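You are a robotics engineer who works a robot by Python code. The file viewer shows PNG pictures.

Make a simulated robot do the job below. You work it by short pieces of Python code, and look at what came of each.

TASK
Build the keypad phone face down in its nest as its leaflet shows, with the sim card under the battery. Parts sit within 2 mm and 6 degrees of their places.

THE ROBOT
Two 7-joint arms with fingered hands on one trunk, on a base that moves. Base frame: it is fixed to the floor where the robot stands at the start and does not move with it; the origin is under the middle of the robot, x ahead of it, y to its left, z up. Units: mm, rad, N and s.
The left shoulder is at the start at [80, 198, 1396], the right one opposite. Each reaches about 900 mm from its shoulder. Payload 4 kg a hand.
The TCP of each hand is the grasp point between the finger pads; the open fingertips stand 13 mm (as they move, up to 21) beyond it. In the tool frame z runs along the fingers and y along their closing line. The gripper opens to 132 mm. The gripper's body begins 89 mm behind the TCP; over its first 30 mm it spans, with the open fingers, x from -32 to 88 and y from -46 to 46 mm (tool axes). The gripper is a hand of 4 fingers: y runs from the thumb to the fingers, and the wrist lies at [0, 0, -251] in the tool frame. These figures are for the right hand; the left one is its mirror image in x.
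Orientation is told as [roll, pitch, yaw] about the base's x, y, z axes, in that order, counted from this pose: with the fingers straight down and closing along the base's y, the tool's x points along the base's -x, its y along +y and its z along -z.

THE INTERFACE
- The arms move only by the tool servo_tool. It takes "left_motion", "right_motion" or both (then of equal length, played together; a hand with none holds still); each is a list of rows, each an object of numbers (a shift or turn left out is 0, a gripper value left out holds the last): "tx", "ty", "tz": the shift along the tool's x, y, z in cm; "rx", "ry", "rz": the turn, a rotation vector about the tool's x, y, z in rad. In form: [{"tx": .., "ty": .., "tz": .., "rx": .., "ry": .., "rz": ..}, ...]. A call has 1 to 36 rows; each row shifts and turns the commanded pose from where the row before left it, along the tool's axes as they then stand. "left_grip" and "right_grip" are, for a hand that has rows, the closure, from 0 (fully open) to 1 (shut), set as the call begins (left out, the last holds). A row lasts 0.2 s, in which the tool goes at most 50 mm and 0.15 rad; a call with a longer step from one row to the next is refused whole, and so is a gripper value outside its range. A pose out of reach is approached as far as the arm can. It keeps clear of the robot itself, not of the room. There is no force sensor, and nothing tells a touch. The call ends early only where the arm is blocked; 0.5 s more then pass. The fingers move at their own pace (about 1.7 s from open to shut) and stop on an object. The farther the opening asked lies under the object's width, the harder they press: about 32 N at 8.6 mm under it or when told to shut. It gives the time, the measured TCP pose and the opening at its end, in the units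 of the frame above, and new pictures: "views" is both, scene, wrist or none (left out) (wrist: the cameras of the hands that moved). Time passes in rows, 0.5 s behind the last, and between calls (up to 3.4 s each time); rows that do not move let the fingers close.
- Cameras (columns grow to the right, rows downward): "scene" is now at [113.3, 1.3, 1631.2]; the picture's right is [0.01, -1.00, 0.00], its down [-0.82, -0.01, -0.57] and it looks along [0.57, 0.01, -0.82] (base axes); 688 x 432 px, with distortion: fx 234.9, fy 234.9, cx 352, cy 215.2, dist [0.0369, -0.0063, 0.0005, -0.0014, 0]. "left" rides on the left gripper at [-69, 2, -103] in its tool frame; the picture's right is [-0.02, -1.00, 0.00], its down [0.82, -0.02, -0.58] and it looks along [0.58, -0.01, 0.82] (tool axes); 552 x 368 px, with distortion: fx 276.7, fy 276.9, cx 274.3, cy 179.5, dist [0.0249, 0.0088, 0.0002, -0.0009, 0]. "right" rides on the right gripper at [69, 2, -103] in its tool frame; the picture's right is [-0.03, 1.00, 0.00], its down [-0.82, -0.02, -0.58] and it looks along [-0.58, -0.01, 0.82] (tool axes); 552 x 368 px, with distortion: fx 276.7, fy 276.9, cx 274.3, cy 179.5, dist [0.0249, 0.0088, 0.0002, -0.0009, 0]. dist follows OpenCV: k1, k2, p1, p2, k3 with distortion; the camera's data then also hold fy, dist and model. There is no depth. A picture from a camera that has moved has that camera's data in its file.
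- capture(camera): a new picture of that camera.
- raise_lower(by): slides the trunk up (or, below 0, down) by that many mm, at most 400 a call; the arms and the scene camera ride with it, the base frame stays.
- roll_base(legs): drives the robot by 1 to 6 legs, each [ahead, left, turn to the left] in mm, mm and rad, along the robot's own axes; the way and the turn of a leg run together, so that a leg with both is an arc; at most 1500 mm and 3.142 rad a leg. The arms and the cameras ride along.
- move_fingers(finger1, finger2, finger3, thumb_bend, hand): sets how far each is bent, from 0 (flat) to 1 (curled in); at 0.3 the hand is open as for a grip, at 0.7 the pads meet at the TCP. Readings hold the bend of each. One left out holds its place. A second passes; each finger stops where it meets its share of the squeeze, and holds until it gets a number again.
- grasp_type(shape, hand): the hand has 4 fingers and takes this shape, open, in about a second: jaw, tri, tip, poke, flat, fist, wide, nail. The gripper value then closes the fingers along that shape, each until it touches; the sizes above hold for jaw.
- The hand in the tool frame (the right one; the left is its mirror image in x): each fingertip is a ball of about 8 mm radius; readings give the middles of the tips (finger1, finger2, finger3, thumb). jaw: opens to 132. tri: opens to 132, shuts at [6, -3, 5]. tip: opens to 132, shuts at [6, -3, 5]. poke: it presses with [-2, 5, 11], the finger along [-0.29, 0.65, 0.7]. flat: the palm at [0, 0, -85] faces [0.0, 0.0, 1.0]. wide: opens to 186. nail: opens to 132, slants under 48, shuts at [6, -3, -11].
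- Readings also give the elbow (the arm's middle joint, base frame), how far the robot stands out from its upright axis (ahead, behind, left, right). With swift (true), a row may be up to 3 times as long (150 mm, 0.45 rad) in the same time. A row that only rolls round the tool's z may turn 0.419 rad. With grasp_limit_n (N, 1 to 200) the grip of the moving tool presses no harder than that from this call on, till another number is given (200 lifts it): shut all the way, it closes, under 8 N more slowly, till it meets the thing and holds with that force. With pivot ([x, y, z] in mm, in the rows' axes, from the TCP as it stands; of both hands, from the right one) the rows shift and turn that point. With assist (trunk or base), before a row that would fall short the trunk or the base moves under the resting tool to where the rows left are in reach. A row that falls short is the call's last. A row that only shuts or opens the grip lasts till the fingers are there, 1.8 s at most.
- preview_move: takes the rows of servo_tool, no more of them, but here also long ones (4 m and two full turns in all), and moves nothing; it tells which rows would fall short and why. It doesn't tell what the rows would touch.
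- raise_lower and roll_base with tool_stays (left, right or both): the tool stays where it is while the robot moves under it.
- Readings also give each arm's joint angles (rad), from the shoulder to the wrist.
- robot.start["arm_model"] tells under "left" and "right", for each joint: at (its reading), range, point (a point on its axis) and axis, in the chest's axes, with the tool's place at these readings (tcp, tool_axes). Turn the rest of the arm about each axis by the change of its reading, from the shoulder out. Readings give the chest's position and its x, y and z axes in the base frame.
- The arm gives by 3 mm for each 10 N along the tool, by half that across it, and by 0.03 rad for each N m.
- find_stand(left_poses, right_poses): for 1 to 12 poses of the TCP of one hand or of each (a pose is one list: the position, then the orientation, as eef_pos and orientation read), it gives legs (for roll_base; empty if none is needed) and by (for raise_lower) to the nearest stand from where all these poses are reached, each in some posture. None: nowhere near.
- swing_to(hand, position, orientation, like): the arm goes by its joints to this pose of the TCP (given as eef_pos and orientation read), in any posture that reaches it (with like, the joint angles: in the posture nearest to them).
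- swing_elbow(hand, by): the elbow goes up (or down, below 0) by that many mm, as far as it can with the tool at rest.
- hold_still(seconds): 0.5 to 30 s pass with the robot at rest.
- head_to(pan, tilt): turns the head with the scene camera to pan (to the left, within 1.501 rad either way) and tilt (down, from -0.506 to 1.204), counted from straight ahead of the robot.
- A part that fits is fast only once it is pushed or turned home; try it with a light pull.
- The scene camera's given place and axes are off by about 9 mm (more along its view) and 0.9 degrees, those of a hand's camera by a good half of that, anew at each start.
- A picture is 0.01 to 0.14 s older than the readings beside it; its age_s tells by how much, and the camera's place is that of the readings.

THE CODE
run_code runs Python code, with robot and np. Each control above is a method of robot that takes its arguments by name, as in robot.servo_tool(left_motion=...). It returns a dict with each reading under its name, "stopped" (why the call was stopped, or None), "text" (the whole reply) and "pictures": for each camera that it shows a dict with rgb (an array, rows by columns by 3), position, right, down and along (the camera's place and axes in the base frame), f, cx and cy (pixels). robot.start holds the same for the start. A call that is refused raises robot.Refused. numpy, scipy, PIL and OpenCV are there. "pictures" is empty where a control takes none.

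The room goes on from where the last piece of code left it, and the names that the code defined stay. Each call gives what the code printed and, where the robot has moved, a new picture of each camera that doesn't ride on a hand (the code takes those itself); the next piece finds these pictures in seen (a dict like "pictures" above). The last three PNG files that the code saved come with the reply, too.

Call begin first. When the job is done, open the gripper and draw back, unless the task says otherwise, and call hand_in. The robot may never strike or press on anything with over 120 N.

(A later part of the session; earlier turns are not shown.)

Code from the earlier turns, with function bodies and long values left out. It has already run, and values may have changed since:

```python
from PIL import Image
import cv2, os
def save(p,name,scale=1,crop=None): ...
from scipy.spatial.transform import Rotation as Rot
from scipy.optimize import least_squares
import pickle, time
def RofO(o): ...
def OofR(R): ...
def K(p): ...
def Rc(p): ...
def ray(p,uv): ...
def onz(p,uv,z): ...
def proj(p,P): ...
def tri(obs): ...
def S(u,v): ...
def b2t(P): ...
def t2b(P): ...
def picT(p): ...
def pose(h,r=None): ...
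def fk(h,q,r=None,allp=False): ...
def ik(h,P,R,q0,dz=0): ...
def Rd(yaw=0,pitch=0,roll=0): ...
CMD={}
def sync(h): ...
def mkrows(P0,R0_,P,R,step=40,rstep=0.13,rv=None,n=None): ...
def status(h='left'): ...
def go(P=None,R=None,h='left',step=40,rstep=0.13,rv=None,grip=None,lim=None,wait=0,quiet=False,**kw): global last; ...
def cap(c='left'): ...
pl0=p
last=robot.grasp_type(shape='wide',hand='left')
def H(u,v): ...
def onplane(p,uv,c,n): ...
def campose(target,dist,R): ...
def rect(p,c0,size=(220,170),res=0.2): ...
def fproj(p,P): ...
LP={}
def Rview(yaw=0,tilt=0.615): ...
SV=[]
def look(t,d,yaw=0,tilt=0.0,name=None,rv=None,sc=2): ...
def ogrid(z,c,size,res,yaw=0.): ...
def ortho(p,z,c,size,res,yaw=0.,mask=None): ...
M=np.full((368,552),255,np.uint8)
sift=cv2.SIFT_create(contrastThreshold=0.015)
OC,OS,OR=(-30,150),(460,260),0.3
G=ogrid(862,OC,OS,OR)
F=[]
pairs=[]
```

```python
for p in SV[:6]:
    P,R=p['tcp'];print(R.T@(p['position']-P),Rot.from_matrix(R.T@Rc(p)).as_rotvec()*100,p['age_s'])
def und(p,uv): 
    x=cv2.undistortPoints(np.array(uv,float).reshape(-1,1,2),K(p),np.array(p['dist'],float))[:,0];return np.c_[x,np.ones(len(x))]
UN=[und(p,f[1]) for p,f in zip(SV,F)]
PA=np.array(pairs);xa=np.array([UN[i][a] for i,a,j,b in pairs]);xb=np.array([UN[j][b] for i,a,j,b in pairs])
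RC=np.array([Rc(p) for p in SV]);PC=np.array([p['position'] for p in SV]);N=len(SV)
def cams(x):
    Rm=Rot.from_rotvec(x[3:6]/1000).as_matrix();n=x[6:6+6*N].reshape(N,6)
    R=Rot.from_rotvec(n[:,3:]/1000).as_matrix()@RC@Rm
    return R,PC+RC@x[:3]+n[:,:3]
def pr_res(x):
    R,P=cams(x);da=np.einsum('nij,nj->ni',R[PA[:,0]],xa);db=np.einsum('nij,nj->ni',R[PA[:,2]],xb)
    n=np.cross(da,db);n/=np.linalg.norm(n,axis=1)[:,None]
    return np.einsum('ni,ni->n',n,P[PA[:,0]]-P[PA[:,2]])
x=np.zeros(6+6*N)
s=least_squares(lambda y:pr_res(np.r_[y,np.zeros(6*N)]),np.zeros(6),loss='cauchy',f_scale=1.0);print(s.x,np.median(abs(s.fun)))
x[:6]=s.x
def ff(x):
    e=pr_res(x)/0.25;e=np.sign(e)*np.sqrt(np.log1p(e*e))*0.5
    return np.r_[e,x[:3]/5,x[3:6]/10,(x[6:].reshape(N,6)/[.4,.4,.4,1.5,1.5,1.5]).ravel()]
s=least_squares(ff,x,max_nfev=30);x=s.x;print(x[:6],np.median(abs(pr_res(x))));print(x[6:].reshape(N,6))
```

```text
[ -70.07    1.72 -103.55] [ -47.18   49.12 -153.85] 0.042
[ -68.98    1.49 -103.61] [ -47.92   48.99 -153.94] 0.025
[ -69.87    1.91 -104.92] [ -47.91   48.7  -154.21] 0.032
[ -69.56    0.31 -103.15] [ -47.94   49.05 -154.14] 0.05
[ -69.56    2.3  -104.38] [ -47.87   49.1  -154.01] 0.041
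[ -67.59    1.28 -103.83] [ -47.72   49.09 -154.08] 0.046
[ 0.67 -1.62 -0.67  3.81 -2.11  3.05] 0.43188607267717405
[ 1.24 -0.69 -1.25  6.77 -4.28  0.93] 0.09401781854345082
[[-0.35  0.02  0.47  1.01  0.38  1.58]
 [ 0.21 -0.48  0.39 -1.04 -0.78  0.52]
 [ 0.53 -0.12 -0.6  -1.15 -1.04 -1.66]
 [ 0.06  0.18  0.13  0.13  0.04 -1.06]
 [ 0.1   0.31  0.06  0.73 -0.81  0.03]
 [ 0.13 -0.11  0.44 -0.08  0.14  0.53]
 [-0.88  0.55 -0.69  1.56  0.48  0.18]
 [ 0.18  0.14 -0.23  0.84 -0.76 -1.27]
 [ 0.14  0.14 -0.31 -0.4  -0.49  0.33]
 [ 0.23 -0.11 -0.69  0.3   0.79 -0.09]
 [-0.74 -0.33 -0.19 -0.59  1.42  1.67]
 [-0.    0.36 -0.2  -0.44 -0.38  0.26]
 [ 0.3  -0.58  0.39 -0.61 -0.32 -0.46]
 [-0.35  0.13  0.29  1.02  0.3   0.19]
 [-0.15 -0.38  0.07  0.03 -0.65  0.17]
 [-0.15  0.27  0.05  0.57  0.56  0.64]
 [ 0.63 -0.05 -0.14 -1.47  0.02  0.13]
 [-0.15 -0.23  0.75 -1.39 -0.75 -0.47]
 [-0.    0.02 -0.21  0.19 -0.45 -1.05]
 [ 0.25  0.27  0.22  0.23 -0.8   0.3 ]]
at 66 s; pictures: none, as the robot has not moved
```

```python
XC=x[:6].copy(); XN=x[6:].reshape(N,6).copy()
rr=robot.capture(camera='left');print(rr.keys())
go([-40,60,960],rv=[0,0,1.57])
for i in range(3):
    p=cap();P,R=p['tcp'];print(P,R.T@(p['position']-P),p['position'])
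    last=robot.hold_still(seconds=0.5)
for i in range(4):
    e=pose('left')[0]-np.array([-40,60,960])
    go(CMD['left'][0]-e,wait=2);p=cap();P,R=p['tcp'];print(R.T@(p['position']-P))
```

```text
dict_keys(['stopped', 'text', 'taken', 'pictures'])
left P=[-40.16  58.35 959.6 ] rpy=[-0.004, -0.006, -3.14] w=185.5 err=[-0.16 -1.65 -0.4 ] rerr=[0.004, 0.006, -0.0] q=[-0.206, -0.208, 0.894, 1.234, 0.97, -2.487, -0.394] stop=None
[-40.16  58.35 959.6 ] [ -68.41    2.08 -103.3 ] [-107.95   55.76 1063.3 ]
[-40.35  58.29 959.8 ] [ -68.71    2.41 -103.43] [-108.65   55.65 1063.5 ]
[-40.16  58.35 959.8 ] [ -68.7     2.47 -103.5 ] [-108.56   55.68 1063.5 ]
left P=[-37.74  61.06 960.4 ] rpy=[-0.003, -0.003, 3.14] w=185.5 err=[ 2.23 -0.66 -0.  ] rerr=[0.003, 0.003, -0.003] q=[-0.201, -0.209, 0.894, 1.236, 0.972, -2.489, -0.401] stop=None
[ -70.39    3.08 -103.5 ]
left P=[-41.81  58.28 959.4 ] rpy=[-0.003, -0.003, 3.14] w=185.5 err=[ 0.42 -2.38 -0.6 ] rerr=[0.003, 0.003, -0.003] q=[-0.206, -0.22, 0.897, 1.243, 0.972, -2.487, -0.396] stop=None
[ -69.82    0.82 -104.19]
left P=[-39.79  60.24 960.8 ] rpy=[-0.003, -0.003, 3.14] w=185.5 err=[ 0.63 -2.14  0.2 ] rerr=[0.003, 0.003, -0.003] q=[-0.202, -0.215, 0.901, 1.236, 0.976, -2.492, -0.396] stop=None
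[ -68.58    2.53 -103.8 ]
left P=[-40.53  59.6  960.4 ] rpy=[-0.003, -0.003, 3.14] w=185.5 err=[ 0.09 -2.54  0.6 ] rerr=[0.003, 0.003, -0.003] q=[-0.202, -0.213, 0.897, 1.236, 0.972, -2.489, -0.4] stop=None
[ -68.55    2.63 -103.6 ]
at 73 s; pictures: scene
```

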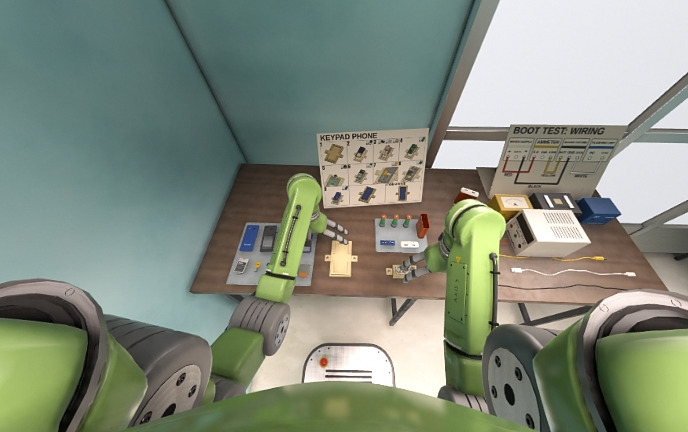

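```python
allp=SV+list(LP.values())
MT=np.mean([p['tcp'][1].T@(p['position']-p['tcp'][0]) for p in allp],0)
MR=Rot.from_matrix([p['tcp'][1].T@Rc(p) for p in allp]).mean().as_matrix();print(MT)
def tcpc(p):
    R=Rc(p)@MR.T;return p['position']-R@MT,R
def setcam(p,R,P):
    q=dict(p);q['position']=P;q['right'],q['down'],q['along']=R.T;return q
def cal(p,n=np.zeros(6)):
    R=Rc(p);q=setcam(p,Rot.from_rotvec(n[3:]/1000).as_matrix()@R@Rot.from_rotvec(XC[3:]/1000).as_matrix(),p['position']+R@XC[:3]+n[:3])
    q['T']=tcpc(p);return q
SC=[cal(p,n) for p,n in zip(SV,XN)]
# tracks
good=abs(pr_res(x))<0.3
par={}
def find(a):
    while par.setdefault(a,a)!=a: a=par[a]
    return a
for (i,a,j,b),g in zip(pairs,good):
    if g: par[find((i,a))]=find((j,b))
T={}
for k in list(par): T.setdefault(find(k),[]).append(k)
PT=[];TR=[]
for t in T.values():
    if len(t)>=4 and len(set(i for i,a in t))==len(t):
        X,e=tri([(SC[i],F[i][1][a]) for i,a in t])
        if max(e)<0.5: PT.append(X);TR.append(t)
PT=np.array(PT);print(len(PT))
o=ortho(SC[1],862,OC,OS,0.35)
for X in PT[::2]:
    u=int(o.shape[1]/2-(X[1]-OC[1])/0.35);v=int(o.shape[0]/2-(X[0]-OC[0])/0.35)
    cv2.circle(o,(u,v),1,(255,0,0),-1);cv2.putText(o,'%.1f'%(X[2]-850),(u,v),0,0.33,(255,0,0))
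Image.fromarray(o).save('a.png')
```

```text
[ -69.52    1.64 -103.65]
427
at 73 s; pictures: a.png
```

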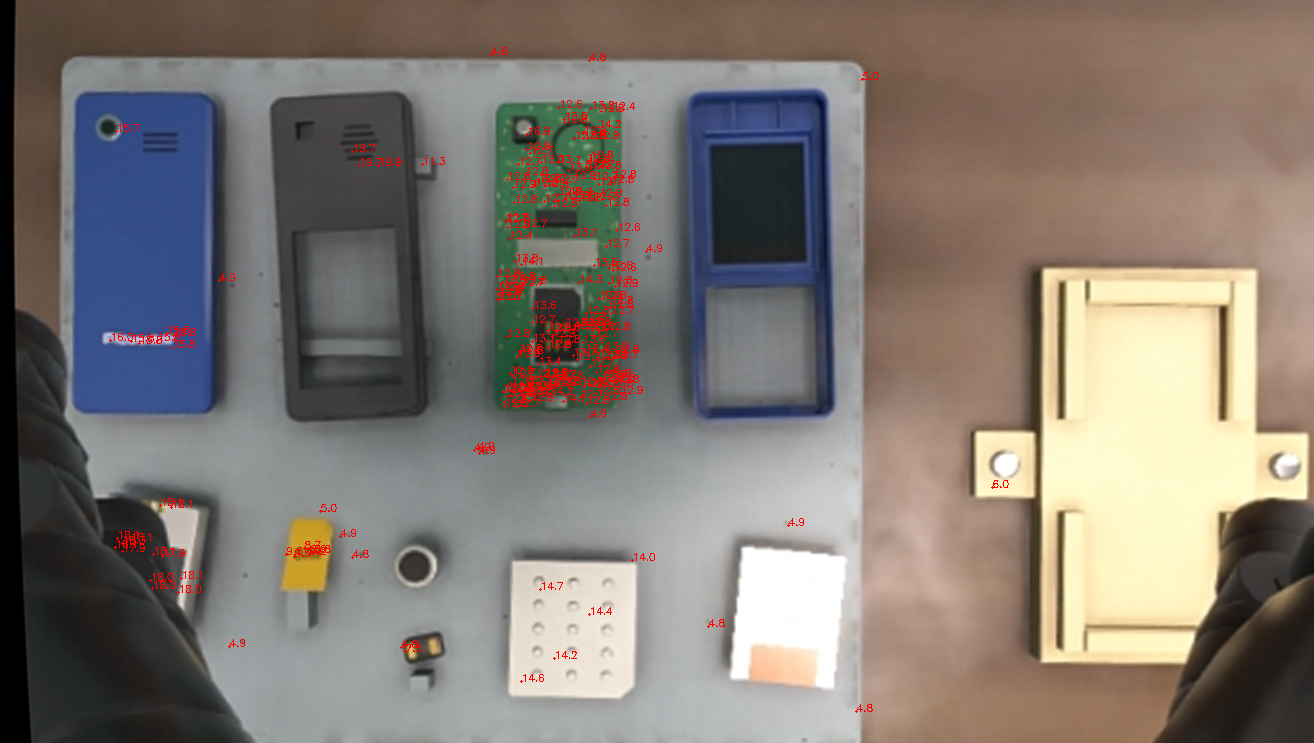

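```python
def capc():
    p=cal(cap());return p
def lookc(t,d,yaw=0,tilt=0.0,name=None,sc=2):
    Rv=Rview(yaw,tilt);P=campose(t,d,Rv)
    go(P,Rv,wait=2);p=capc();SC.append(p)
    if name: save(p,name+'.png',sc)
    return p
def grid(o,c,res,step=10,yaw=0):
    o=o.copy();Hh,W=o.shape[:2]
    c0=np.array(c[:2]) if yaw==0 else np.zeros(2)
    for y in np.arange(np.ceil((c0[1]-W/2*res)/step)*step,c0[1]+W/2*res,step):
        u=int(round(W/2-(y-c0[1])/res));cv2.line(o,(u,0),(u,8),(255,0,0));cv2.line(o,(u,Hh-8),(u,Hh),(255,0,0));cv2.putText(o,'%d'%y,(u-10,20),0,0.4,(255,0,0))
    for x_ in np.arange(np.ceil((c0[0]-Hh/2*res)/step)*step,c0[0]+Hh/2*res,step):
        v=int(round(Hh/2-(x_-c0[0])/res));cv2.line(o,(0,v),(8,v),(255,0,0));cv2.line(o,(W-8,v),(W,v),(255,0,0));cv2.putText(o,'%d'%x_,(10,v+4),0,0.4,(255,0,0))
    return o
def comp(ps,z,c,size,res,yaw=0,dmax=230,mask=M):
    S_=[];G=ogrid(z,c,size,res,yaw)
    for p in ps:
        o=ortho(p,z,c,size,res,yaw).astype(np.float32);m=ortho(p,z,c,size,res,yaw,mask=mask)>0
        m&=np.linalg.norm(G-p['position'],axis=2)<dmax
        if m.mean()>0.3: o[~m]=np.nan;S_.append(o)
    import warnings
    with warnings.catch_warnings():
        warnings.simplefilter('ignore');return np.nan_to_num(np.nanmedian(S_,0)).astype(np.uint8)
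a=lookc([45,110,865],150,-np.pi,0.3,'a')
b=lookc([25,110,865],150,-np.pi/2,0.3,'b')
c=lookc([30,110,865],152,0,0.6,'c')
```

```text
left P=[ 32.62 110.65 888.2 ] rpy=[-0.002, -0.303, 3.141] w=185.5 err=[-1.3   0.14 -0.59] rerr=[0.002, 0.003, -0.001] q=[-0.056, 0.515, 0.358, 0.644, 0.848, -2.288, -0.686] stop=None
left P=[ 24.52  97.59 889.9 ] rpy=[0.0, -0.3, -1.569] w=185.5 err=[ 0.03 -1.34  1.11] rerr=[0.0, -0.0, 0.002] q=[0.072, -0.003, 0.836, 0.78, 0.96, -1.995, 0.6] stop=None
left P=[ 32.99 109.4  892.8 ] rpy=[0.0, -0.606, 0.002] w=185.5 err=[-0.59 -0.11 -0.2 ] rerr=[0.0, -0.006, 0.002] q=[-0.096, -0.539, 0.953, 1.206, 0.264, -1.19, 2.007] stop=None
at 81 s; pictures: scene, a.png, b.png, c.png
```

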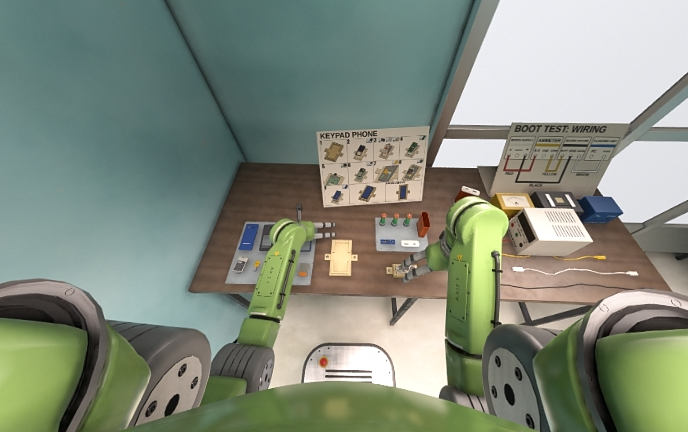

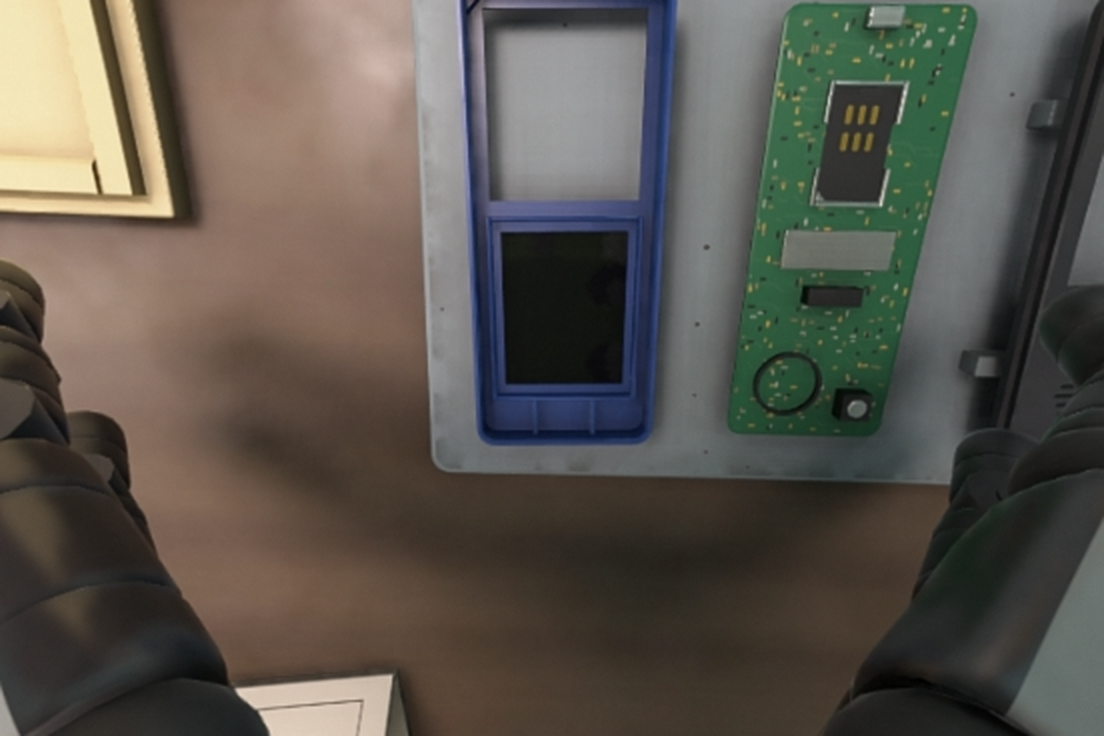

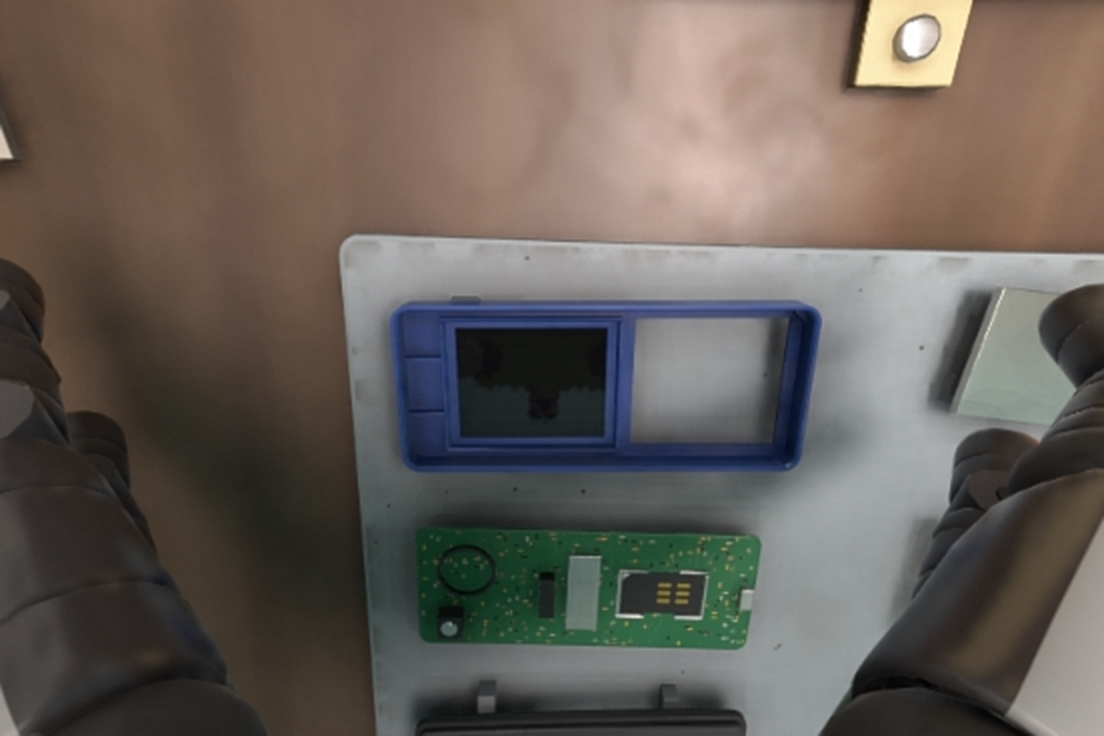

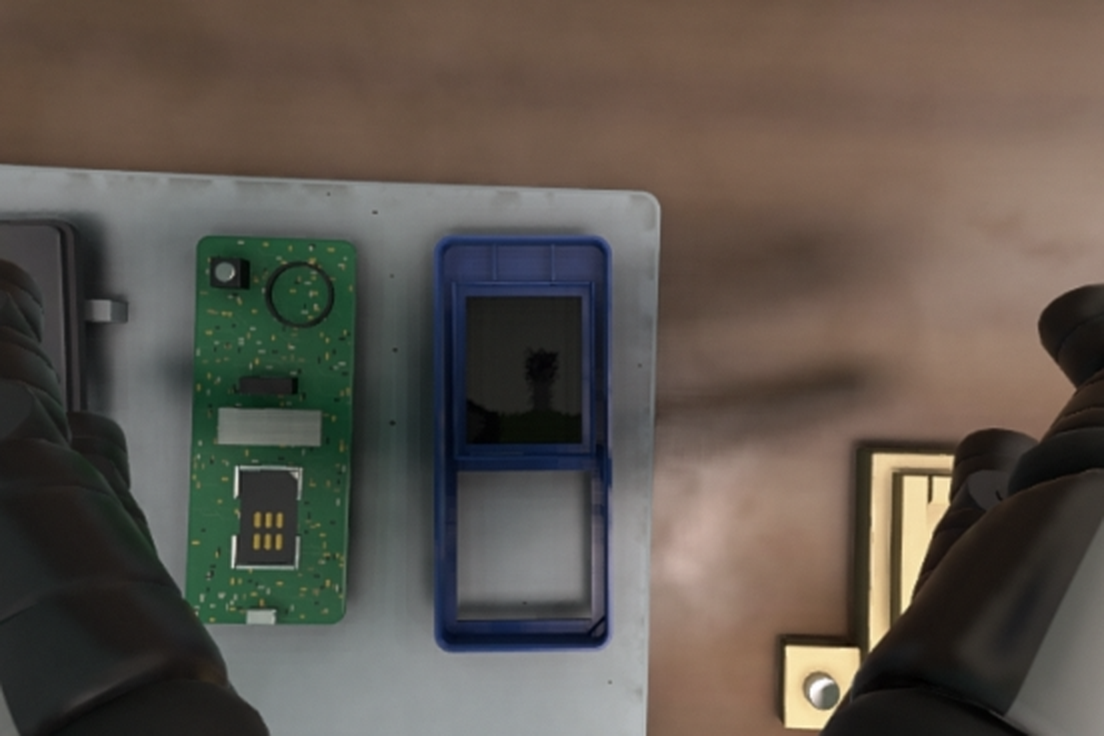

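```python
def gam(o,g=0.65): return (255*(o/255.)**g).astype(np.uint8)
def row(ims,name): Image.fromarray(np.concatenate(ims,1)).save(name+'.png')
cS=(24,110)
row([grid(gam(ortho(p,863,cS,(60,130),0.125)),cS,0.125) for p in (a,b,c)],'a')
row([grid(gam(comp(SC,z,cS,(60,130),0.125)),cS,0.125) for z in (863,865,869)],'b')
print([p['position'] for p in (a,b,c)])
```

```text
[array([  -2.9 ,  109.09, 1008.89]), array([  25.59,   60.87, 1009.88]), array([  31.48,  109.09, 1018.86])]
at 81 s; pictures: a.png, b.png
```

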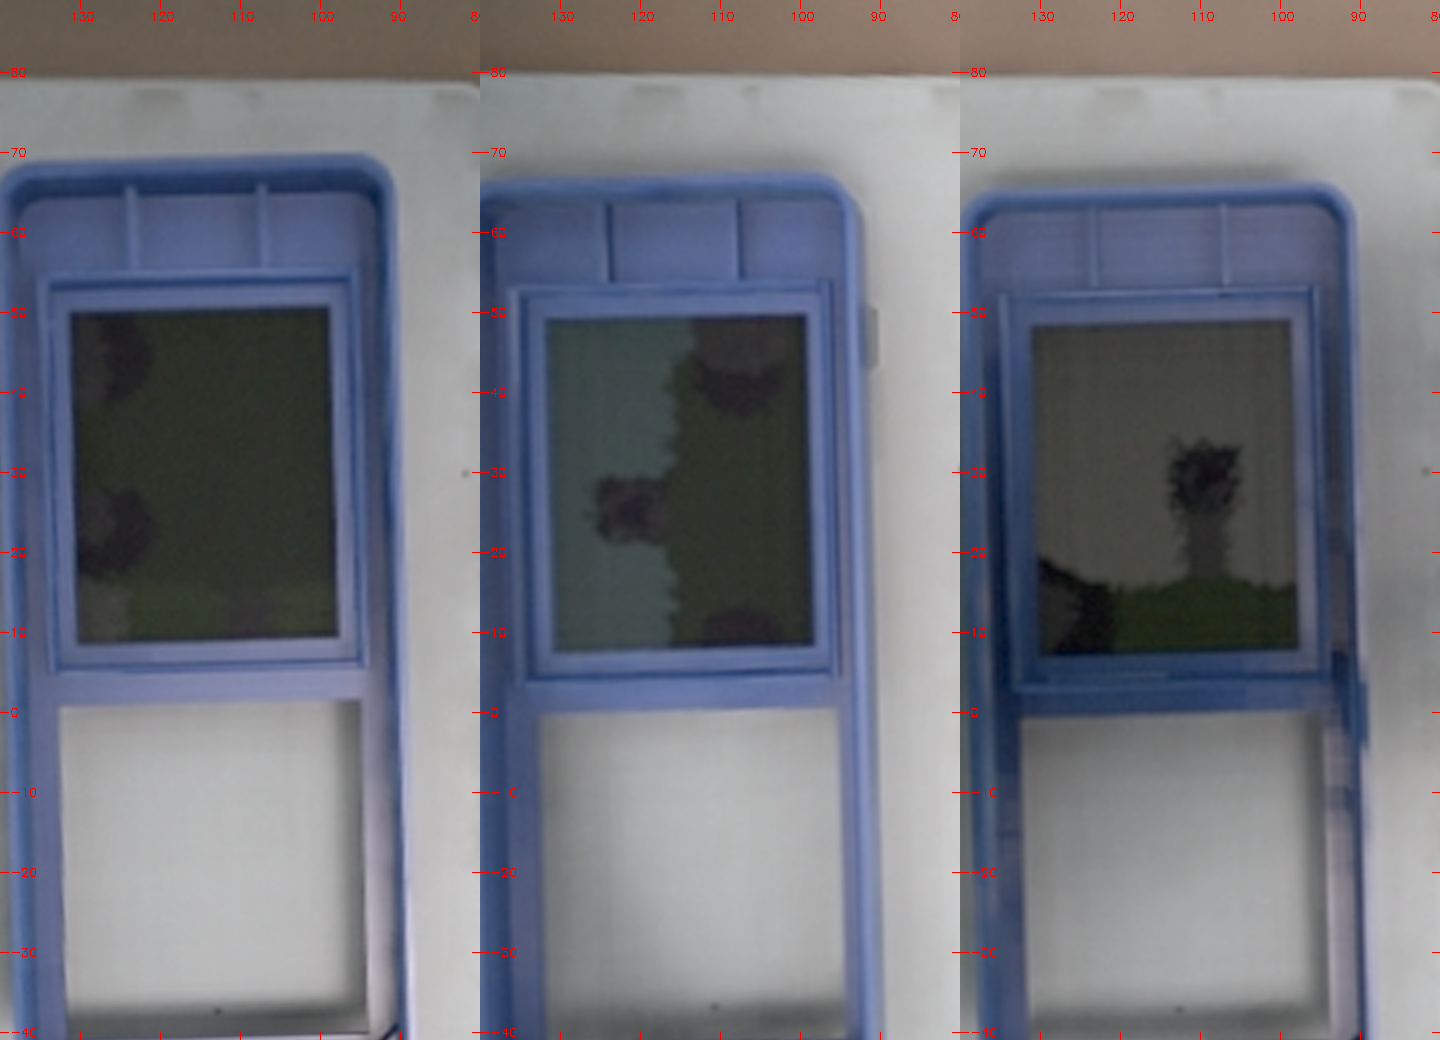

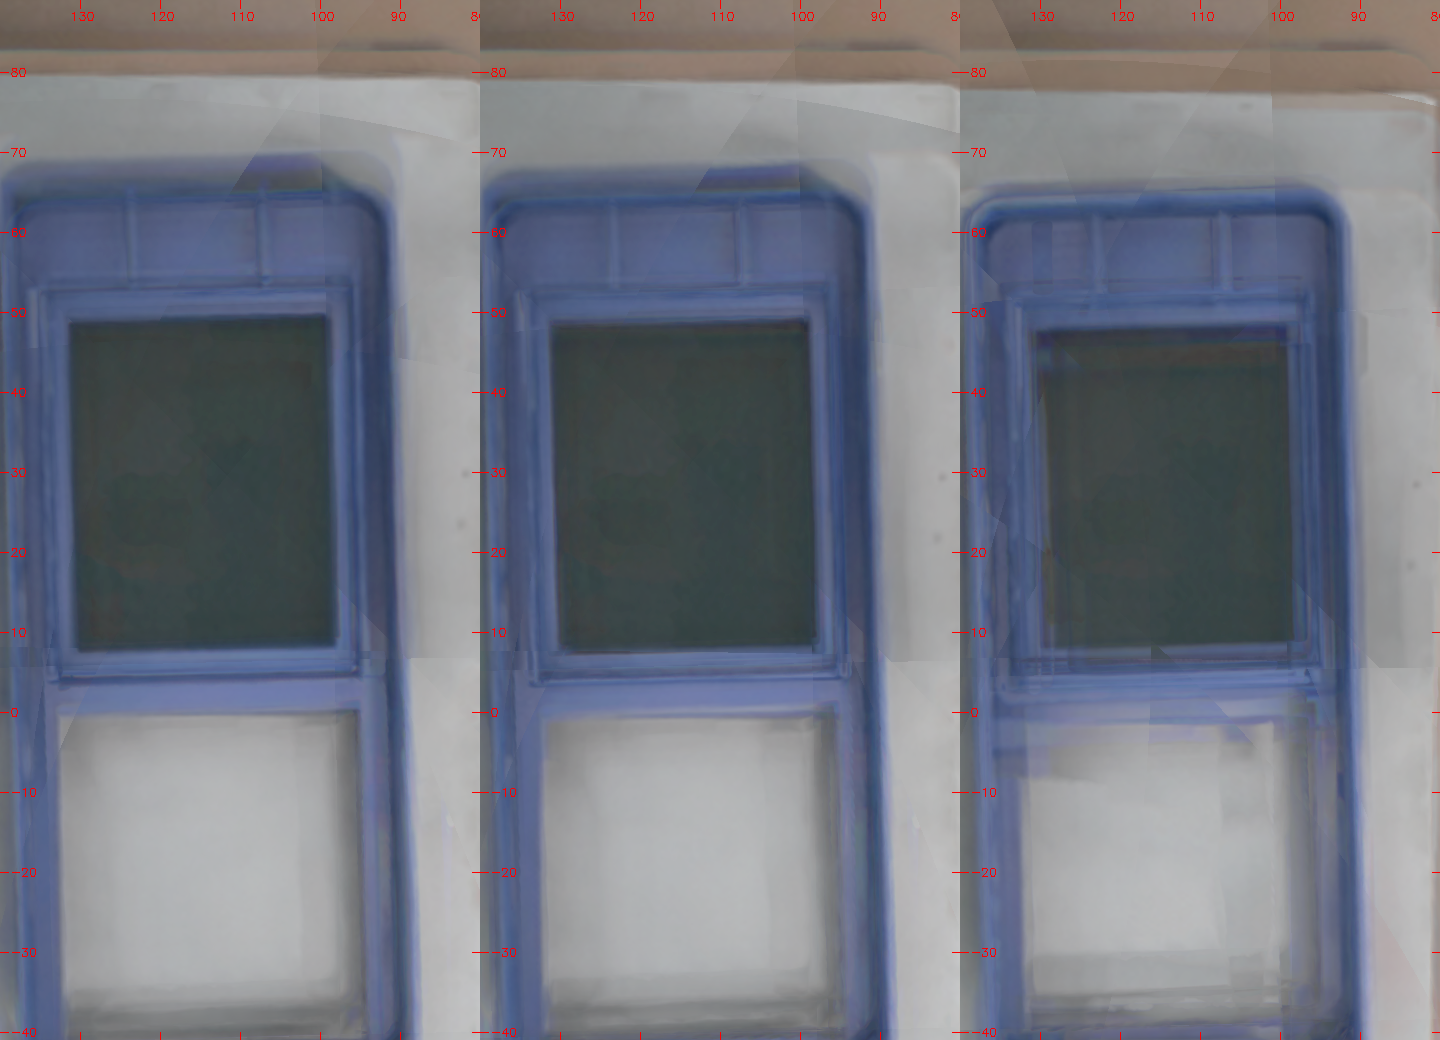

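```python
go([-20,60,960],Rd(0))
go(rv=[0,0,-np.pi])
ims=[]
def fing(): print(last['left_shape'],last['left_width'],last['left_bend'],last['left_fingertips'])
last=robot.grasp_type(shape='nail',hand='left');fing()
NP={}
for g in (0.3,0.5,0.6,0.65,0.7,0.8,0.9,1.0):
    go(grip=g,wait=4,quiet=True,lim=5 if g==1 else None);print(g,end=' ');fing();NP[g]=capc()
Image.fromarray(np.concatenate([np.concatenate([cv2.resize(gam(NP[g]['rgb'][70:290,126:426]),None,fx=2,fy=2,interpolation=cv2.INTER_CUBIC) for g in gg],1) for gg in ((0.6,0.7),(0.9,1.0))],0)).save('a.png')
```

```text
left P=[-19.02  59.55 961.8 ] rpy=[-0.002, -0.001, 0.004] w=185.5 err=[ 0.98 -0.45  1.8 ] rerr=[-0.002, -0.001, 0.004] q=[-0.194, -0.305, 1.312, 0.782, 0.801, -2.238, 2.564] stop=None
left P=[-18.95  59.67 960.5 ] rpy=[-0.001, -0.001, 3.136] w=185.5 err=[ 1.05 -0.33  0.5 ] rerr=[0.001, 0.001, -0.006] q=[-0.192, -0.138, 0.908, 1.176, 1.012, -2.534, -0.377] stop=None
nail 132.0 [0.29, 0.29, 0.29, 0.14] [[-18.1, 75.5, 4.5], [18.6, 75.0, 4.7], [17.6, -74.7, 4.8], [-18.4, -74.8, 5.6]]
0.3 nail 89.5 [0.42, 0.42, 0.42, 0.43] [[-18.6, 53.4, 5.8], [17.9, 54.0, 5.3], [18.8, -54.9, 4.7], [-18.5, -55.4, 5.3]]
0.5 nail 65.9 [0.51, 0.51, 0.51, 0.43] [[-17.6, 40.3, 0.9], [18.0, 41.2, 0.9], [17.9, -40.1, 0.8], [-18.8, -40.6, 0.8]]
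0.6 nail 52.5 [0.57, 0.57, 0.57, 0.4] [[-17.9, 34.2, -7.6], [17.8, 34.8, -7.3], [17.8, -34.2, -6.4], [-17.6, -34.2, -8.5]]
0.65 nail 44.0 [0.6, 0.6, 0.6, 0.43] [[-17.8, 29.9, -11.0], [18.2, 30.8, -11.3], [17.8, -31.0, -10.9], [-17.8, -30.9, -9.9]]
0.7 nail 39.2 [0.62, 0.62, 0.62, 0.46] [[-18.3, 28.0, -10.8], [18.6, 27.7, -11.0], [18.5, -28.6, -10.6], [-18.0, -28.2, -10.3]]
0.8 nail 25.5 [0.67, 0.68, 0.67, 0.51] [[-18.2, 21.1, -10.7], [18.5, 20.5, -11.1], [17.6, -21.3, -10.1], [-17.7, -22.0, -10.3]]
0.9 nail 12.1 [0.72, 0.72, 0.72, 0.56] [[-17.3, 13.7, -10.6], [17.5, 14.5, -11.9], [17.7, -14.3, -10.5], [-17.8, -13.9, -11.2]]
1.0 nail 0.1 [0.75, 0.76, 0.75, 0.85] [[-17.8, 5.6, -10.7], [17.5, 5.4, -11.1], [18.1, -5.7, -10.8], [-17.7, -6.2, -11.2]]
at 104 s; pictures: scene, a.png
```

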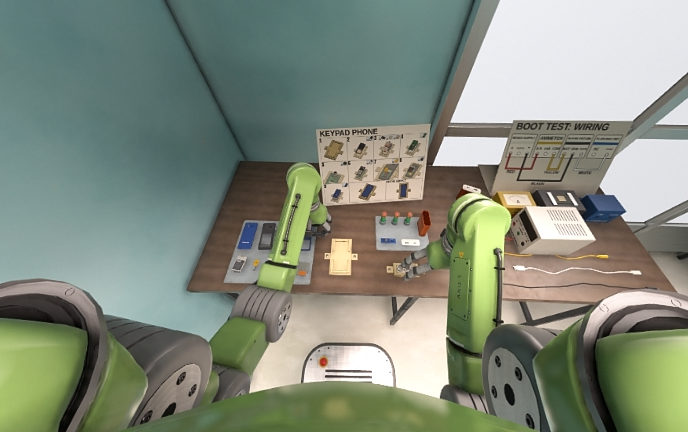

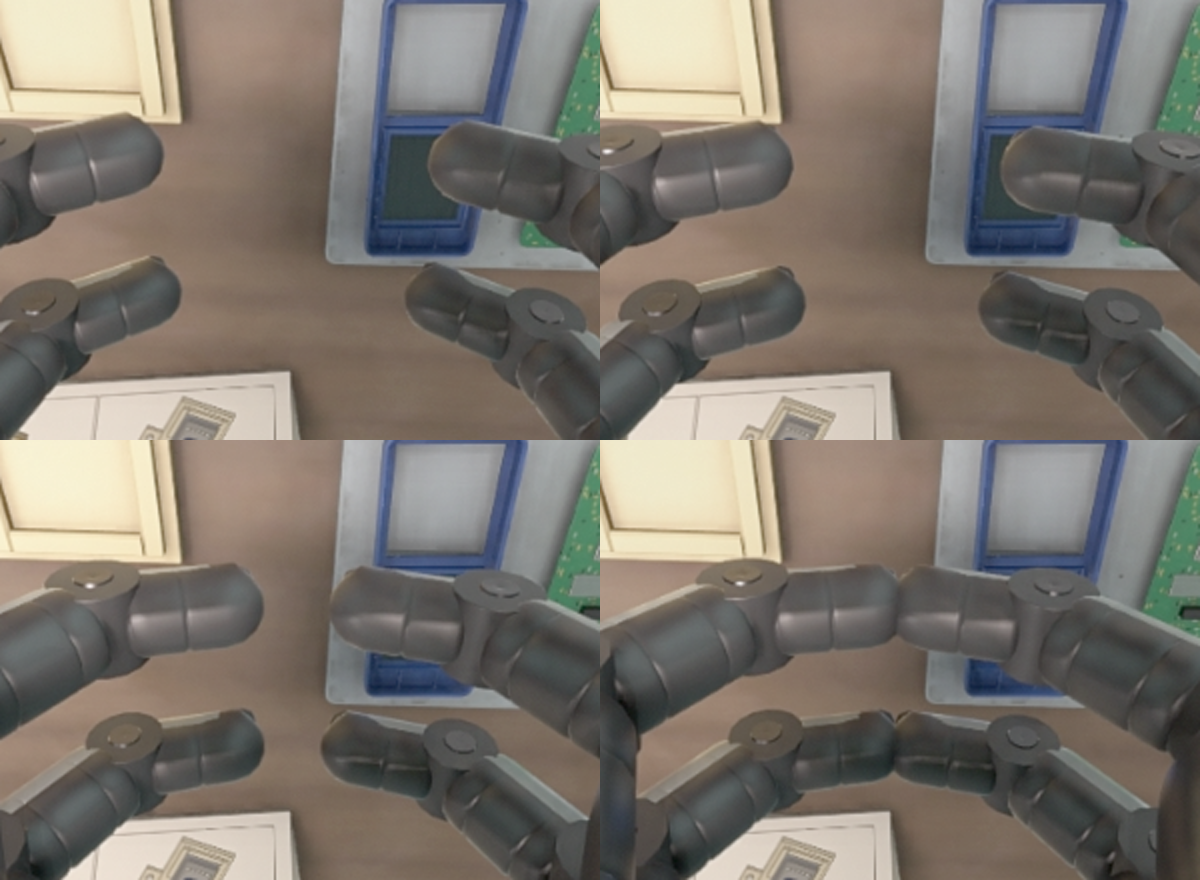

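```python
last=robot.grasp_type(shape='wide',hand='left')
go([-40,120,1010],rv=[0,0,-np.pi/2])
sync('right')
go([-60,-200,1030],h='right')
go([-40,-150,1010],h='right',rv=[0,0,np.pi/2])
last=robot.grasp_type(shape='nail',hand='right')
go(h='right',grip=0.8,wait=6)
Rv=Rview(-4.712,-0.955);P=campose([-40,-132,1012],175,Rv);print(P,ik('left',P,Rv,last['left_joint angles']))
go(P+[0,60,0],Rv);p=capc();save(p,'a.png',2)
```

```text
left P=[ -39.73  119.84 1008.1 ] rpy=[-0.001, 0.001, 1.569] w=184.8 err=[ 0.27 -0.16 -1.9 ] rerr=[-0.001, -0.001, -0.002] q=[-0.049, -0.253, 1.019, 1.264, 1.192, -2.747, -1.909] stop=None
right P=[ -60.27 -200.19 1029.  ] rpy=[-0.003, 0.006, 0.002] w=131.9 err=[-0.27 -0.19 -1.  ] rerr=[-0.004, 0.006, -0.003] q=[-0.15, -0.459, 1.34, 1.119, 2.007, 2.681, 0.588] stop=None
right P=[ -41.81 -149.81 1009.9 ] rpy=[0.011, 0.003, 1.58] w=131.9 err=[-1.81  0.19 -0.1 ] rerr=[-0.003, 0.01, 0.004] q=[-0.269, -0.393, 1.424, 0.838, 2.238, 2.393, -0.641] stop=None
right P=[ -41.75 -150.   1010.4 ] rpy=[0.007, 0.003, 1.575] w=26.1 err=[-1.75 -0.    0.4 ] rerr=[-0.003, 0.006, -0.001] q=[-0.269, -0.393, 1.424, 0.838, 2.238, 2.393, -0.635] stop=None
[ -39.76  -80.94 1008.86] (array([-0.04, -0.21,  0.77,  1.21,  1.64, -2.04, -2.28]), np.float64(6.2711573312866416e-06))
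left P=[ -40.23  -21.5  1006.9 ] rpy=[0.002, 0.954, 1.571] w=184.8 err=[-0.47 -0.56 -1.96] rerr=[0.001, 0.001, -0.002] q=[0.112, -0.236, 0.827, 1.147, 1.745, -2.199, -2.297] stop=None
at 119 s; pictures: scene, a.png
```

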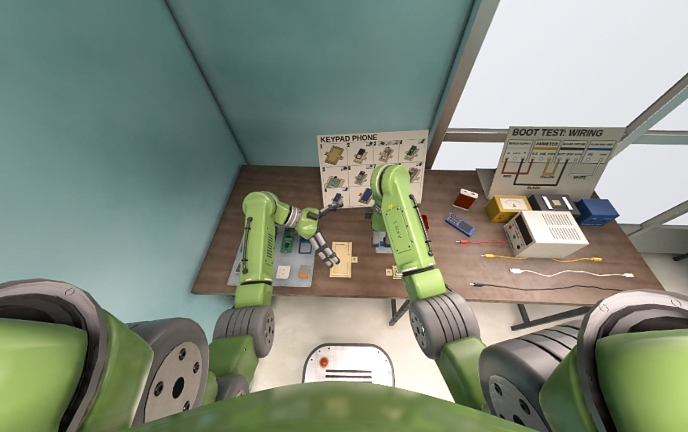

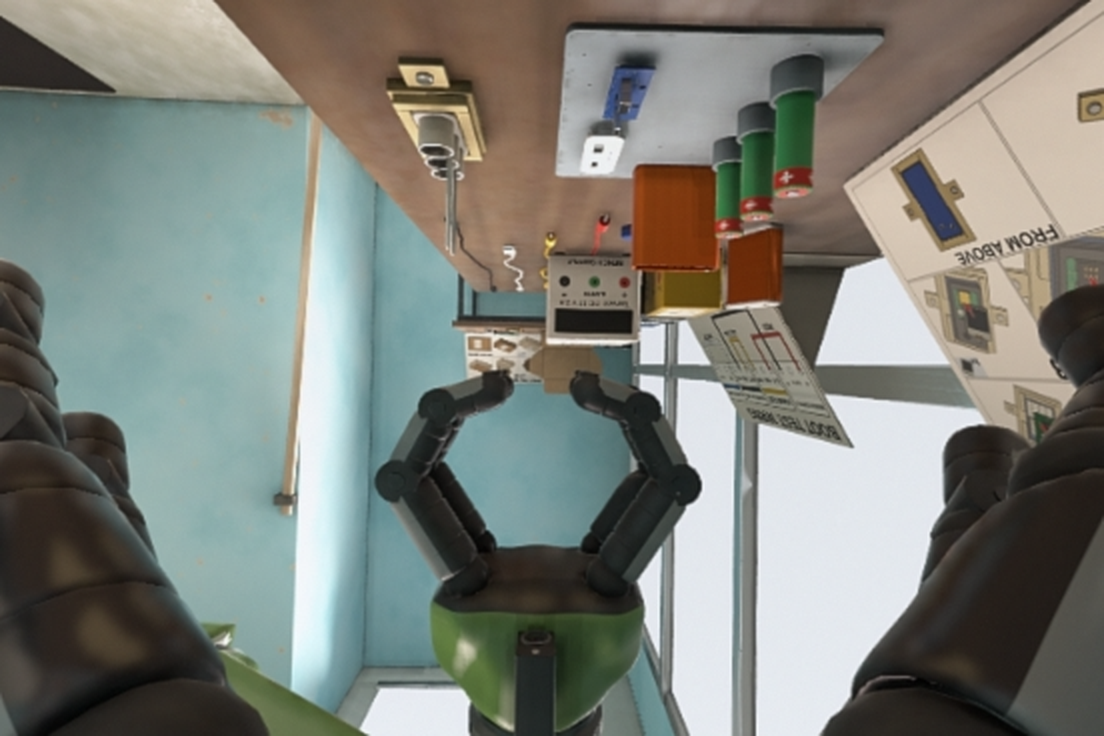

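```python
go(P+[0,5,-22],Rv)
def prof(p,xt=-18,size=(110,60),res=0.1,zc=-12):
    Pr,Rr=pose('right');W,Hh=int(size[0]/res),int(size[1]/res);u,v=np.meshgrid(np.arange(W),np.arange(Hh))
    Q=np.stack([np.full(u.shape,xt),(u-W/2)*res,(v-Hh/2)*res+zc],-1).reshape(-1,3)@Rr.T+Pr
    uv=fproj(p,Q).astype(np.float32).reshape(Hh,W,2);o=gam(cv2.remap(p['rgb'],uv[...,0],uv[...,1],cv2.INTER_CUBIC))
    for t in last['right_fingertips']:
        if t[0]*xt>0: cv2.circle(o,(int(W/2+t[1]/res),int(Hh/2+(t[2]-zc)/res)),int(8/res),(255,0,0))
    for z in range(-30,21,10):
        v=int(Hh/2+(z-zc)/res);cv2.line(o,(W//2-10,v),(W//2+10,v),(255,0,0));cv2.putText(o,str(z),(W//2+12,v+4),0,0.4,(255,0,0))
    return o
ims=[]
for g in (0.62,0.9):
    go(h='right',grip=g,wait=5,quiet=True);print(last['right_width'],last['right_fingertips']);ims.append(prof(capc(),size=(120,50)))
Image.fromarray(np.concatenate(ims,0)).save('a.png')
last=robot.grasp_type(shape='tip',hand='right');ims=[]
for g in (0.62,0.9):
    go(h='right',grip=g,wait=8,quiet=True);print(last['right_width'],last['right_fingertips']);p=capc();ims.append(prof(p,size=(120,50),zc=-5))
Image.fromarray(np.concatenate(ims,0)).save('b.png');save(p,'c.png',2)
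```

```text
left P=[-40.85 -78.88 983.7 ] rpy=[0.002, 0.954, 1.571] w=184.8 err=[-1.09 -2.93 -3.16] rerr=[0.001, 0.001, -0.002] q=[-0.033, -0.213, 0.75, 1.176, 1.614, -1.997, -2.351] stop=None
50.4 [[18.2, 32.7, -9.6], [-18.8, 32.6, -8.9], [-17.4, -33.9, -9.1], [17.9, -33.8, -10.1]]
12.3 [[18.2, 13.7, -11.3], [-17.7, 15.1, -10.8], [-18.5, -15.6, -10.9], [17.5, -14.8, -10.5]]
50.2 [[17.8, 33.6, 4.0], [-17.6, 32.7, 4.5], [-18.7, -33.4, 5.2], [18.3, -32.6, 5.4]]
13.2 [[18.5, 13.8, 5.6], [-17.6, 15.1, 4.8], [-18.0, -15.1, 5.1], [17.9, -14.0, 4.8]]
at 131 s; pictures: scene, a.png, b.png, c.png
```

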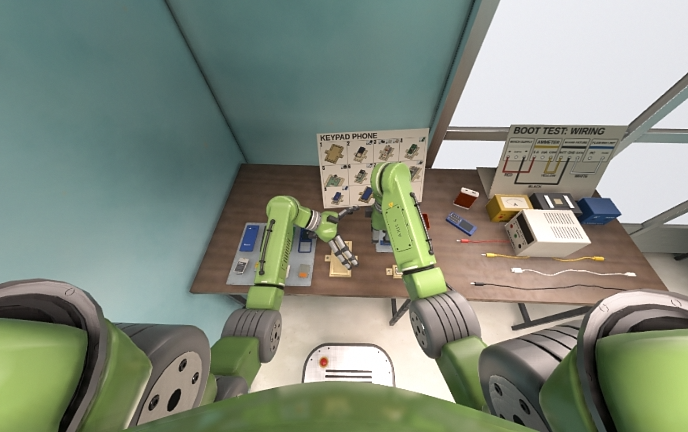

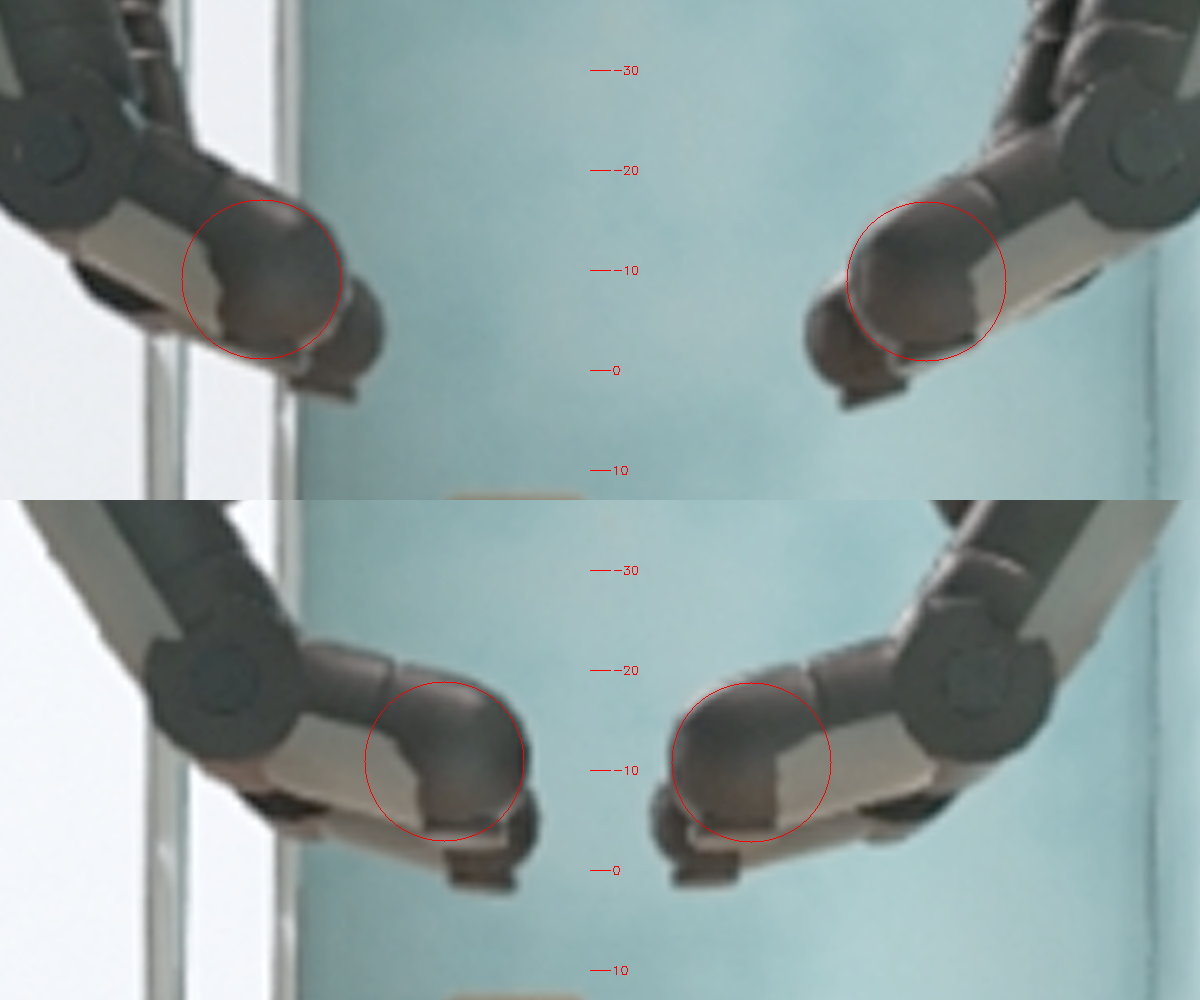

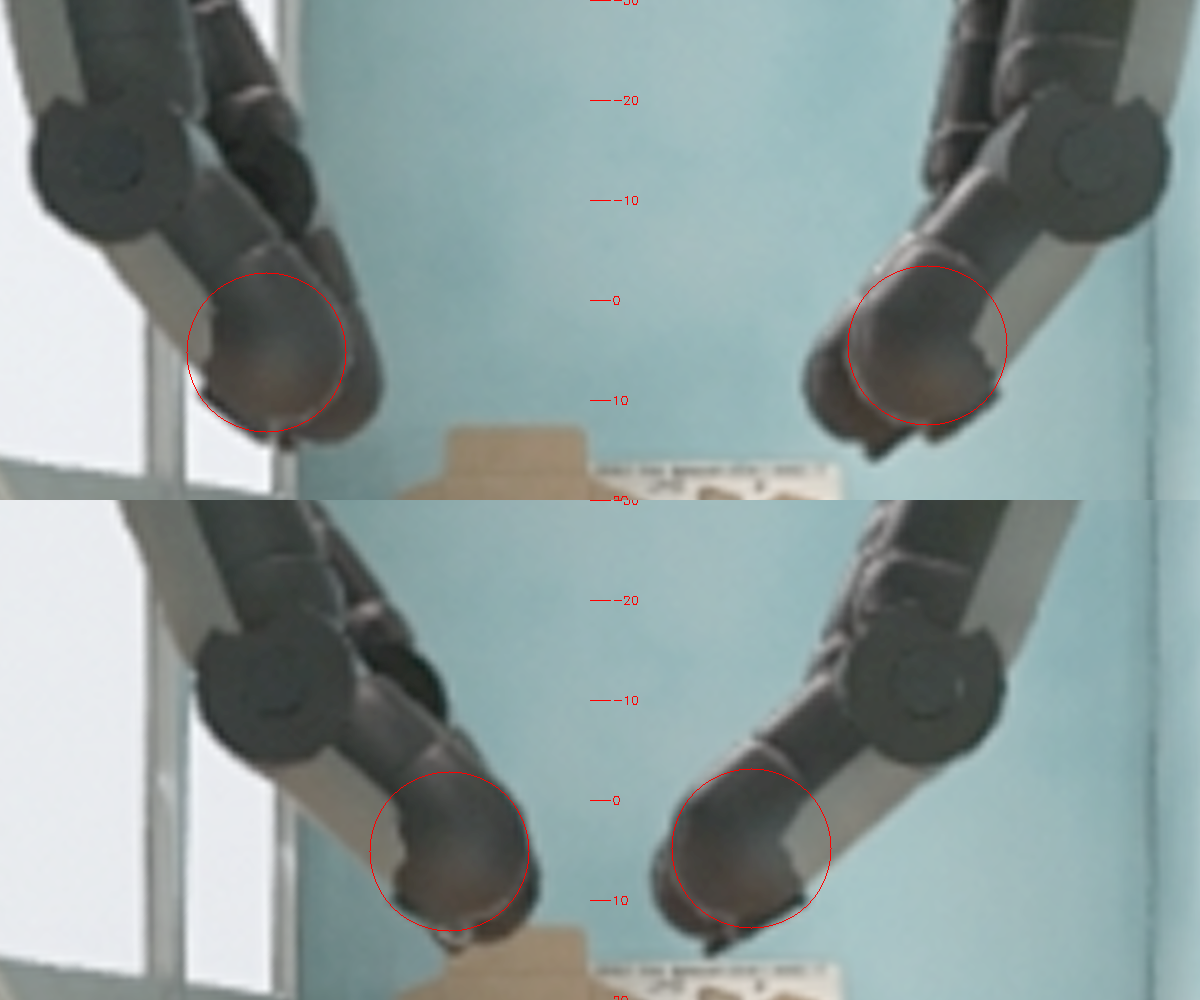

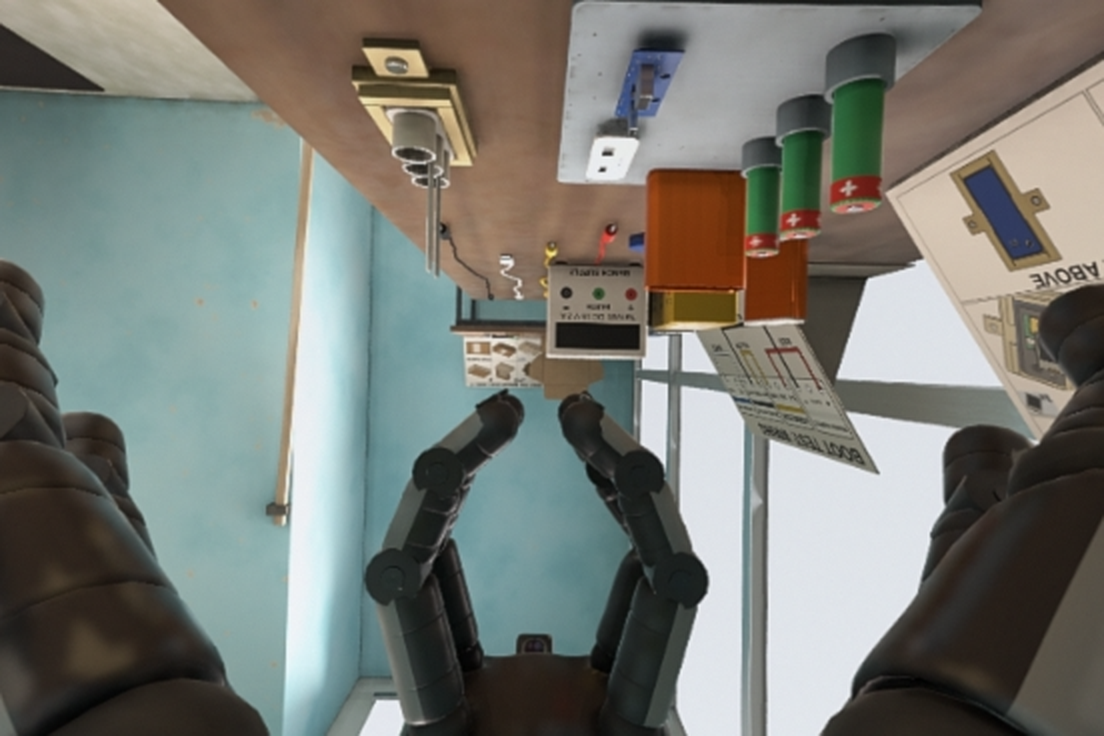

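```python
go(P+[0,110,0],Rv)
go([-60,-220,1040],h='right',rv=[0,0,-np.pi/2])
go([-140,-330,1070],h='right');sync('right')
go([-60,40,960],Rview(-4.712,0))
NC=np.array([-63,-24,862.])
n1=lookc(NC,155,-4.712,0.0)
n2=lookc(NC,155,-np.pi,0.0,'a')
n3=lookc(NC,155,-np.pi/2,0.0,'b')
n4=lookc(NC,155,0,0.0)
n5=lookc(NC,155,0,0.55,'c')
```

```text
left P=[ -40.61   30.46 1007.9 ] rpy=[-0.002, 0.956, 1.571] w=184.8 err=[-0.84  1.4  -0.96] rerr=[-0.001, -0.001, 0.001] q=[0.241, -0.218, 0.855, 1.127, 1.895, -2.403, -2.21] stop=None
right P=[ -62.1 -218.9 1041.6] rpy=[0.005, -0.003, 0.003] w=13.2 err=[-2.1  1.1  1.6] rerr=[0.004, -0.003, -0.002] q=[-0.094, -0.483, 1.401, 1.131, 1.913, 2.794, 0.435] stop=None
right P=[-114.72 -290.85 1062.1 ] rpy=[0.002, 0.001, 0.005] w=13.2 err=[25.28 39.15 -7.9 ] rerr=[0.001, 0.001, -0.0] q=[0.113, -0.808, 1.648, 1.211, 1.885, 2.82, 0.201] stop=None
left P=[-61.01  38.67 960.8 ] rpy=[-0.004, -0.002, 1.574] w=184.8 err=[-1.01 -1.33  0.8 ] rerr=[0.002, -0.004, 0.003] q=[-0.269, -0.267, 0.897, 1.328, 1.025, -2.555, -1.852] stop=None
left P=[-59.62  -7.25 886.  ] rpy=[-0.004, 0.0, 1.574] w=184.8 err=[ 2.93 -3.75  0.46] rerr=[0.0, -0.004, 0.003] q=[-0.38, -0.136, 0.632, 1.281, 0.784, -2.215, -1.981] stop=None
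left P=[-82.47 -23.67 884.6 ] rpy=[0.0, 0.001, 3.141] w=184.8 err=[ 1.03 -0.13 -0.94] rerr=[-0.0, -0.001, -0.001] q=[-0.442, -0.286, 0.864, 1.161, 0.75, -2.159, -0.38] stop=None
left P=[-62.82 -45.46 885.  ] rpy=[0.0, -0.001, -1.572] w=184.8 err=[ 0.63 -0.96 -0.54] rerr=[-0.001, 0.0, -0.001] q=[-0.466, -0.251, 1.021, 0.899, 0.688, -2.049, 1.147] stop=None
left P=[-41.65 -25.47 884.7 ] rpy=[0.003, -0.004, 0.002] w=184.8 err=[ 0.84 -1.02 -0.84] rerr=[0.003, -0.004, 0.002] q=[-0.405, -0.255, 1.164, 0.691, 0.63, -1.946, 2.606] stop=None
left P=[-57.25 -26.37 892.9 ] rpy=[-0.002, -0.55, -0.002] w=184.8 err=[ 0.57 -1.91  0.12] rerr=[-0.002, 0.0, -0.003] q=[-0.6, -0.733, 1.112, 1.227, 0.059, -1.361, 2.613] stop=None
at 151 s; pictures: scene, a.png, b.png, c.png
```

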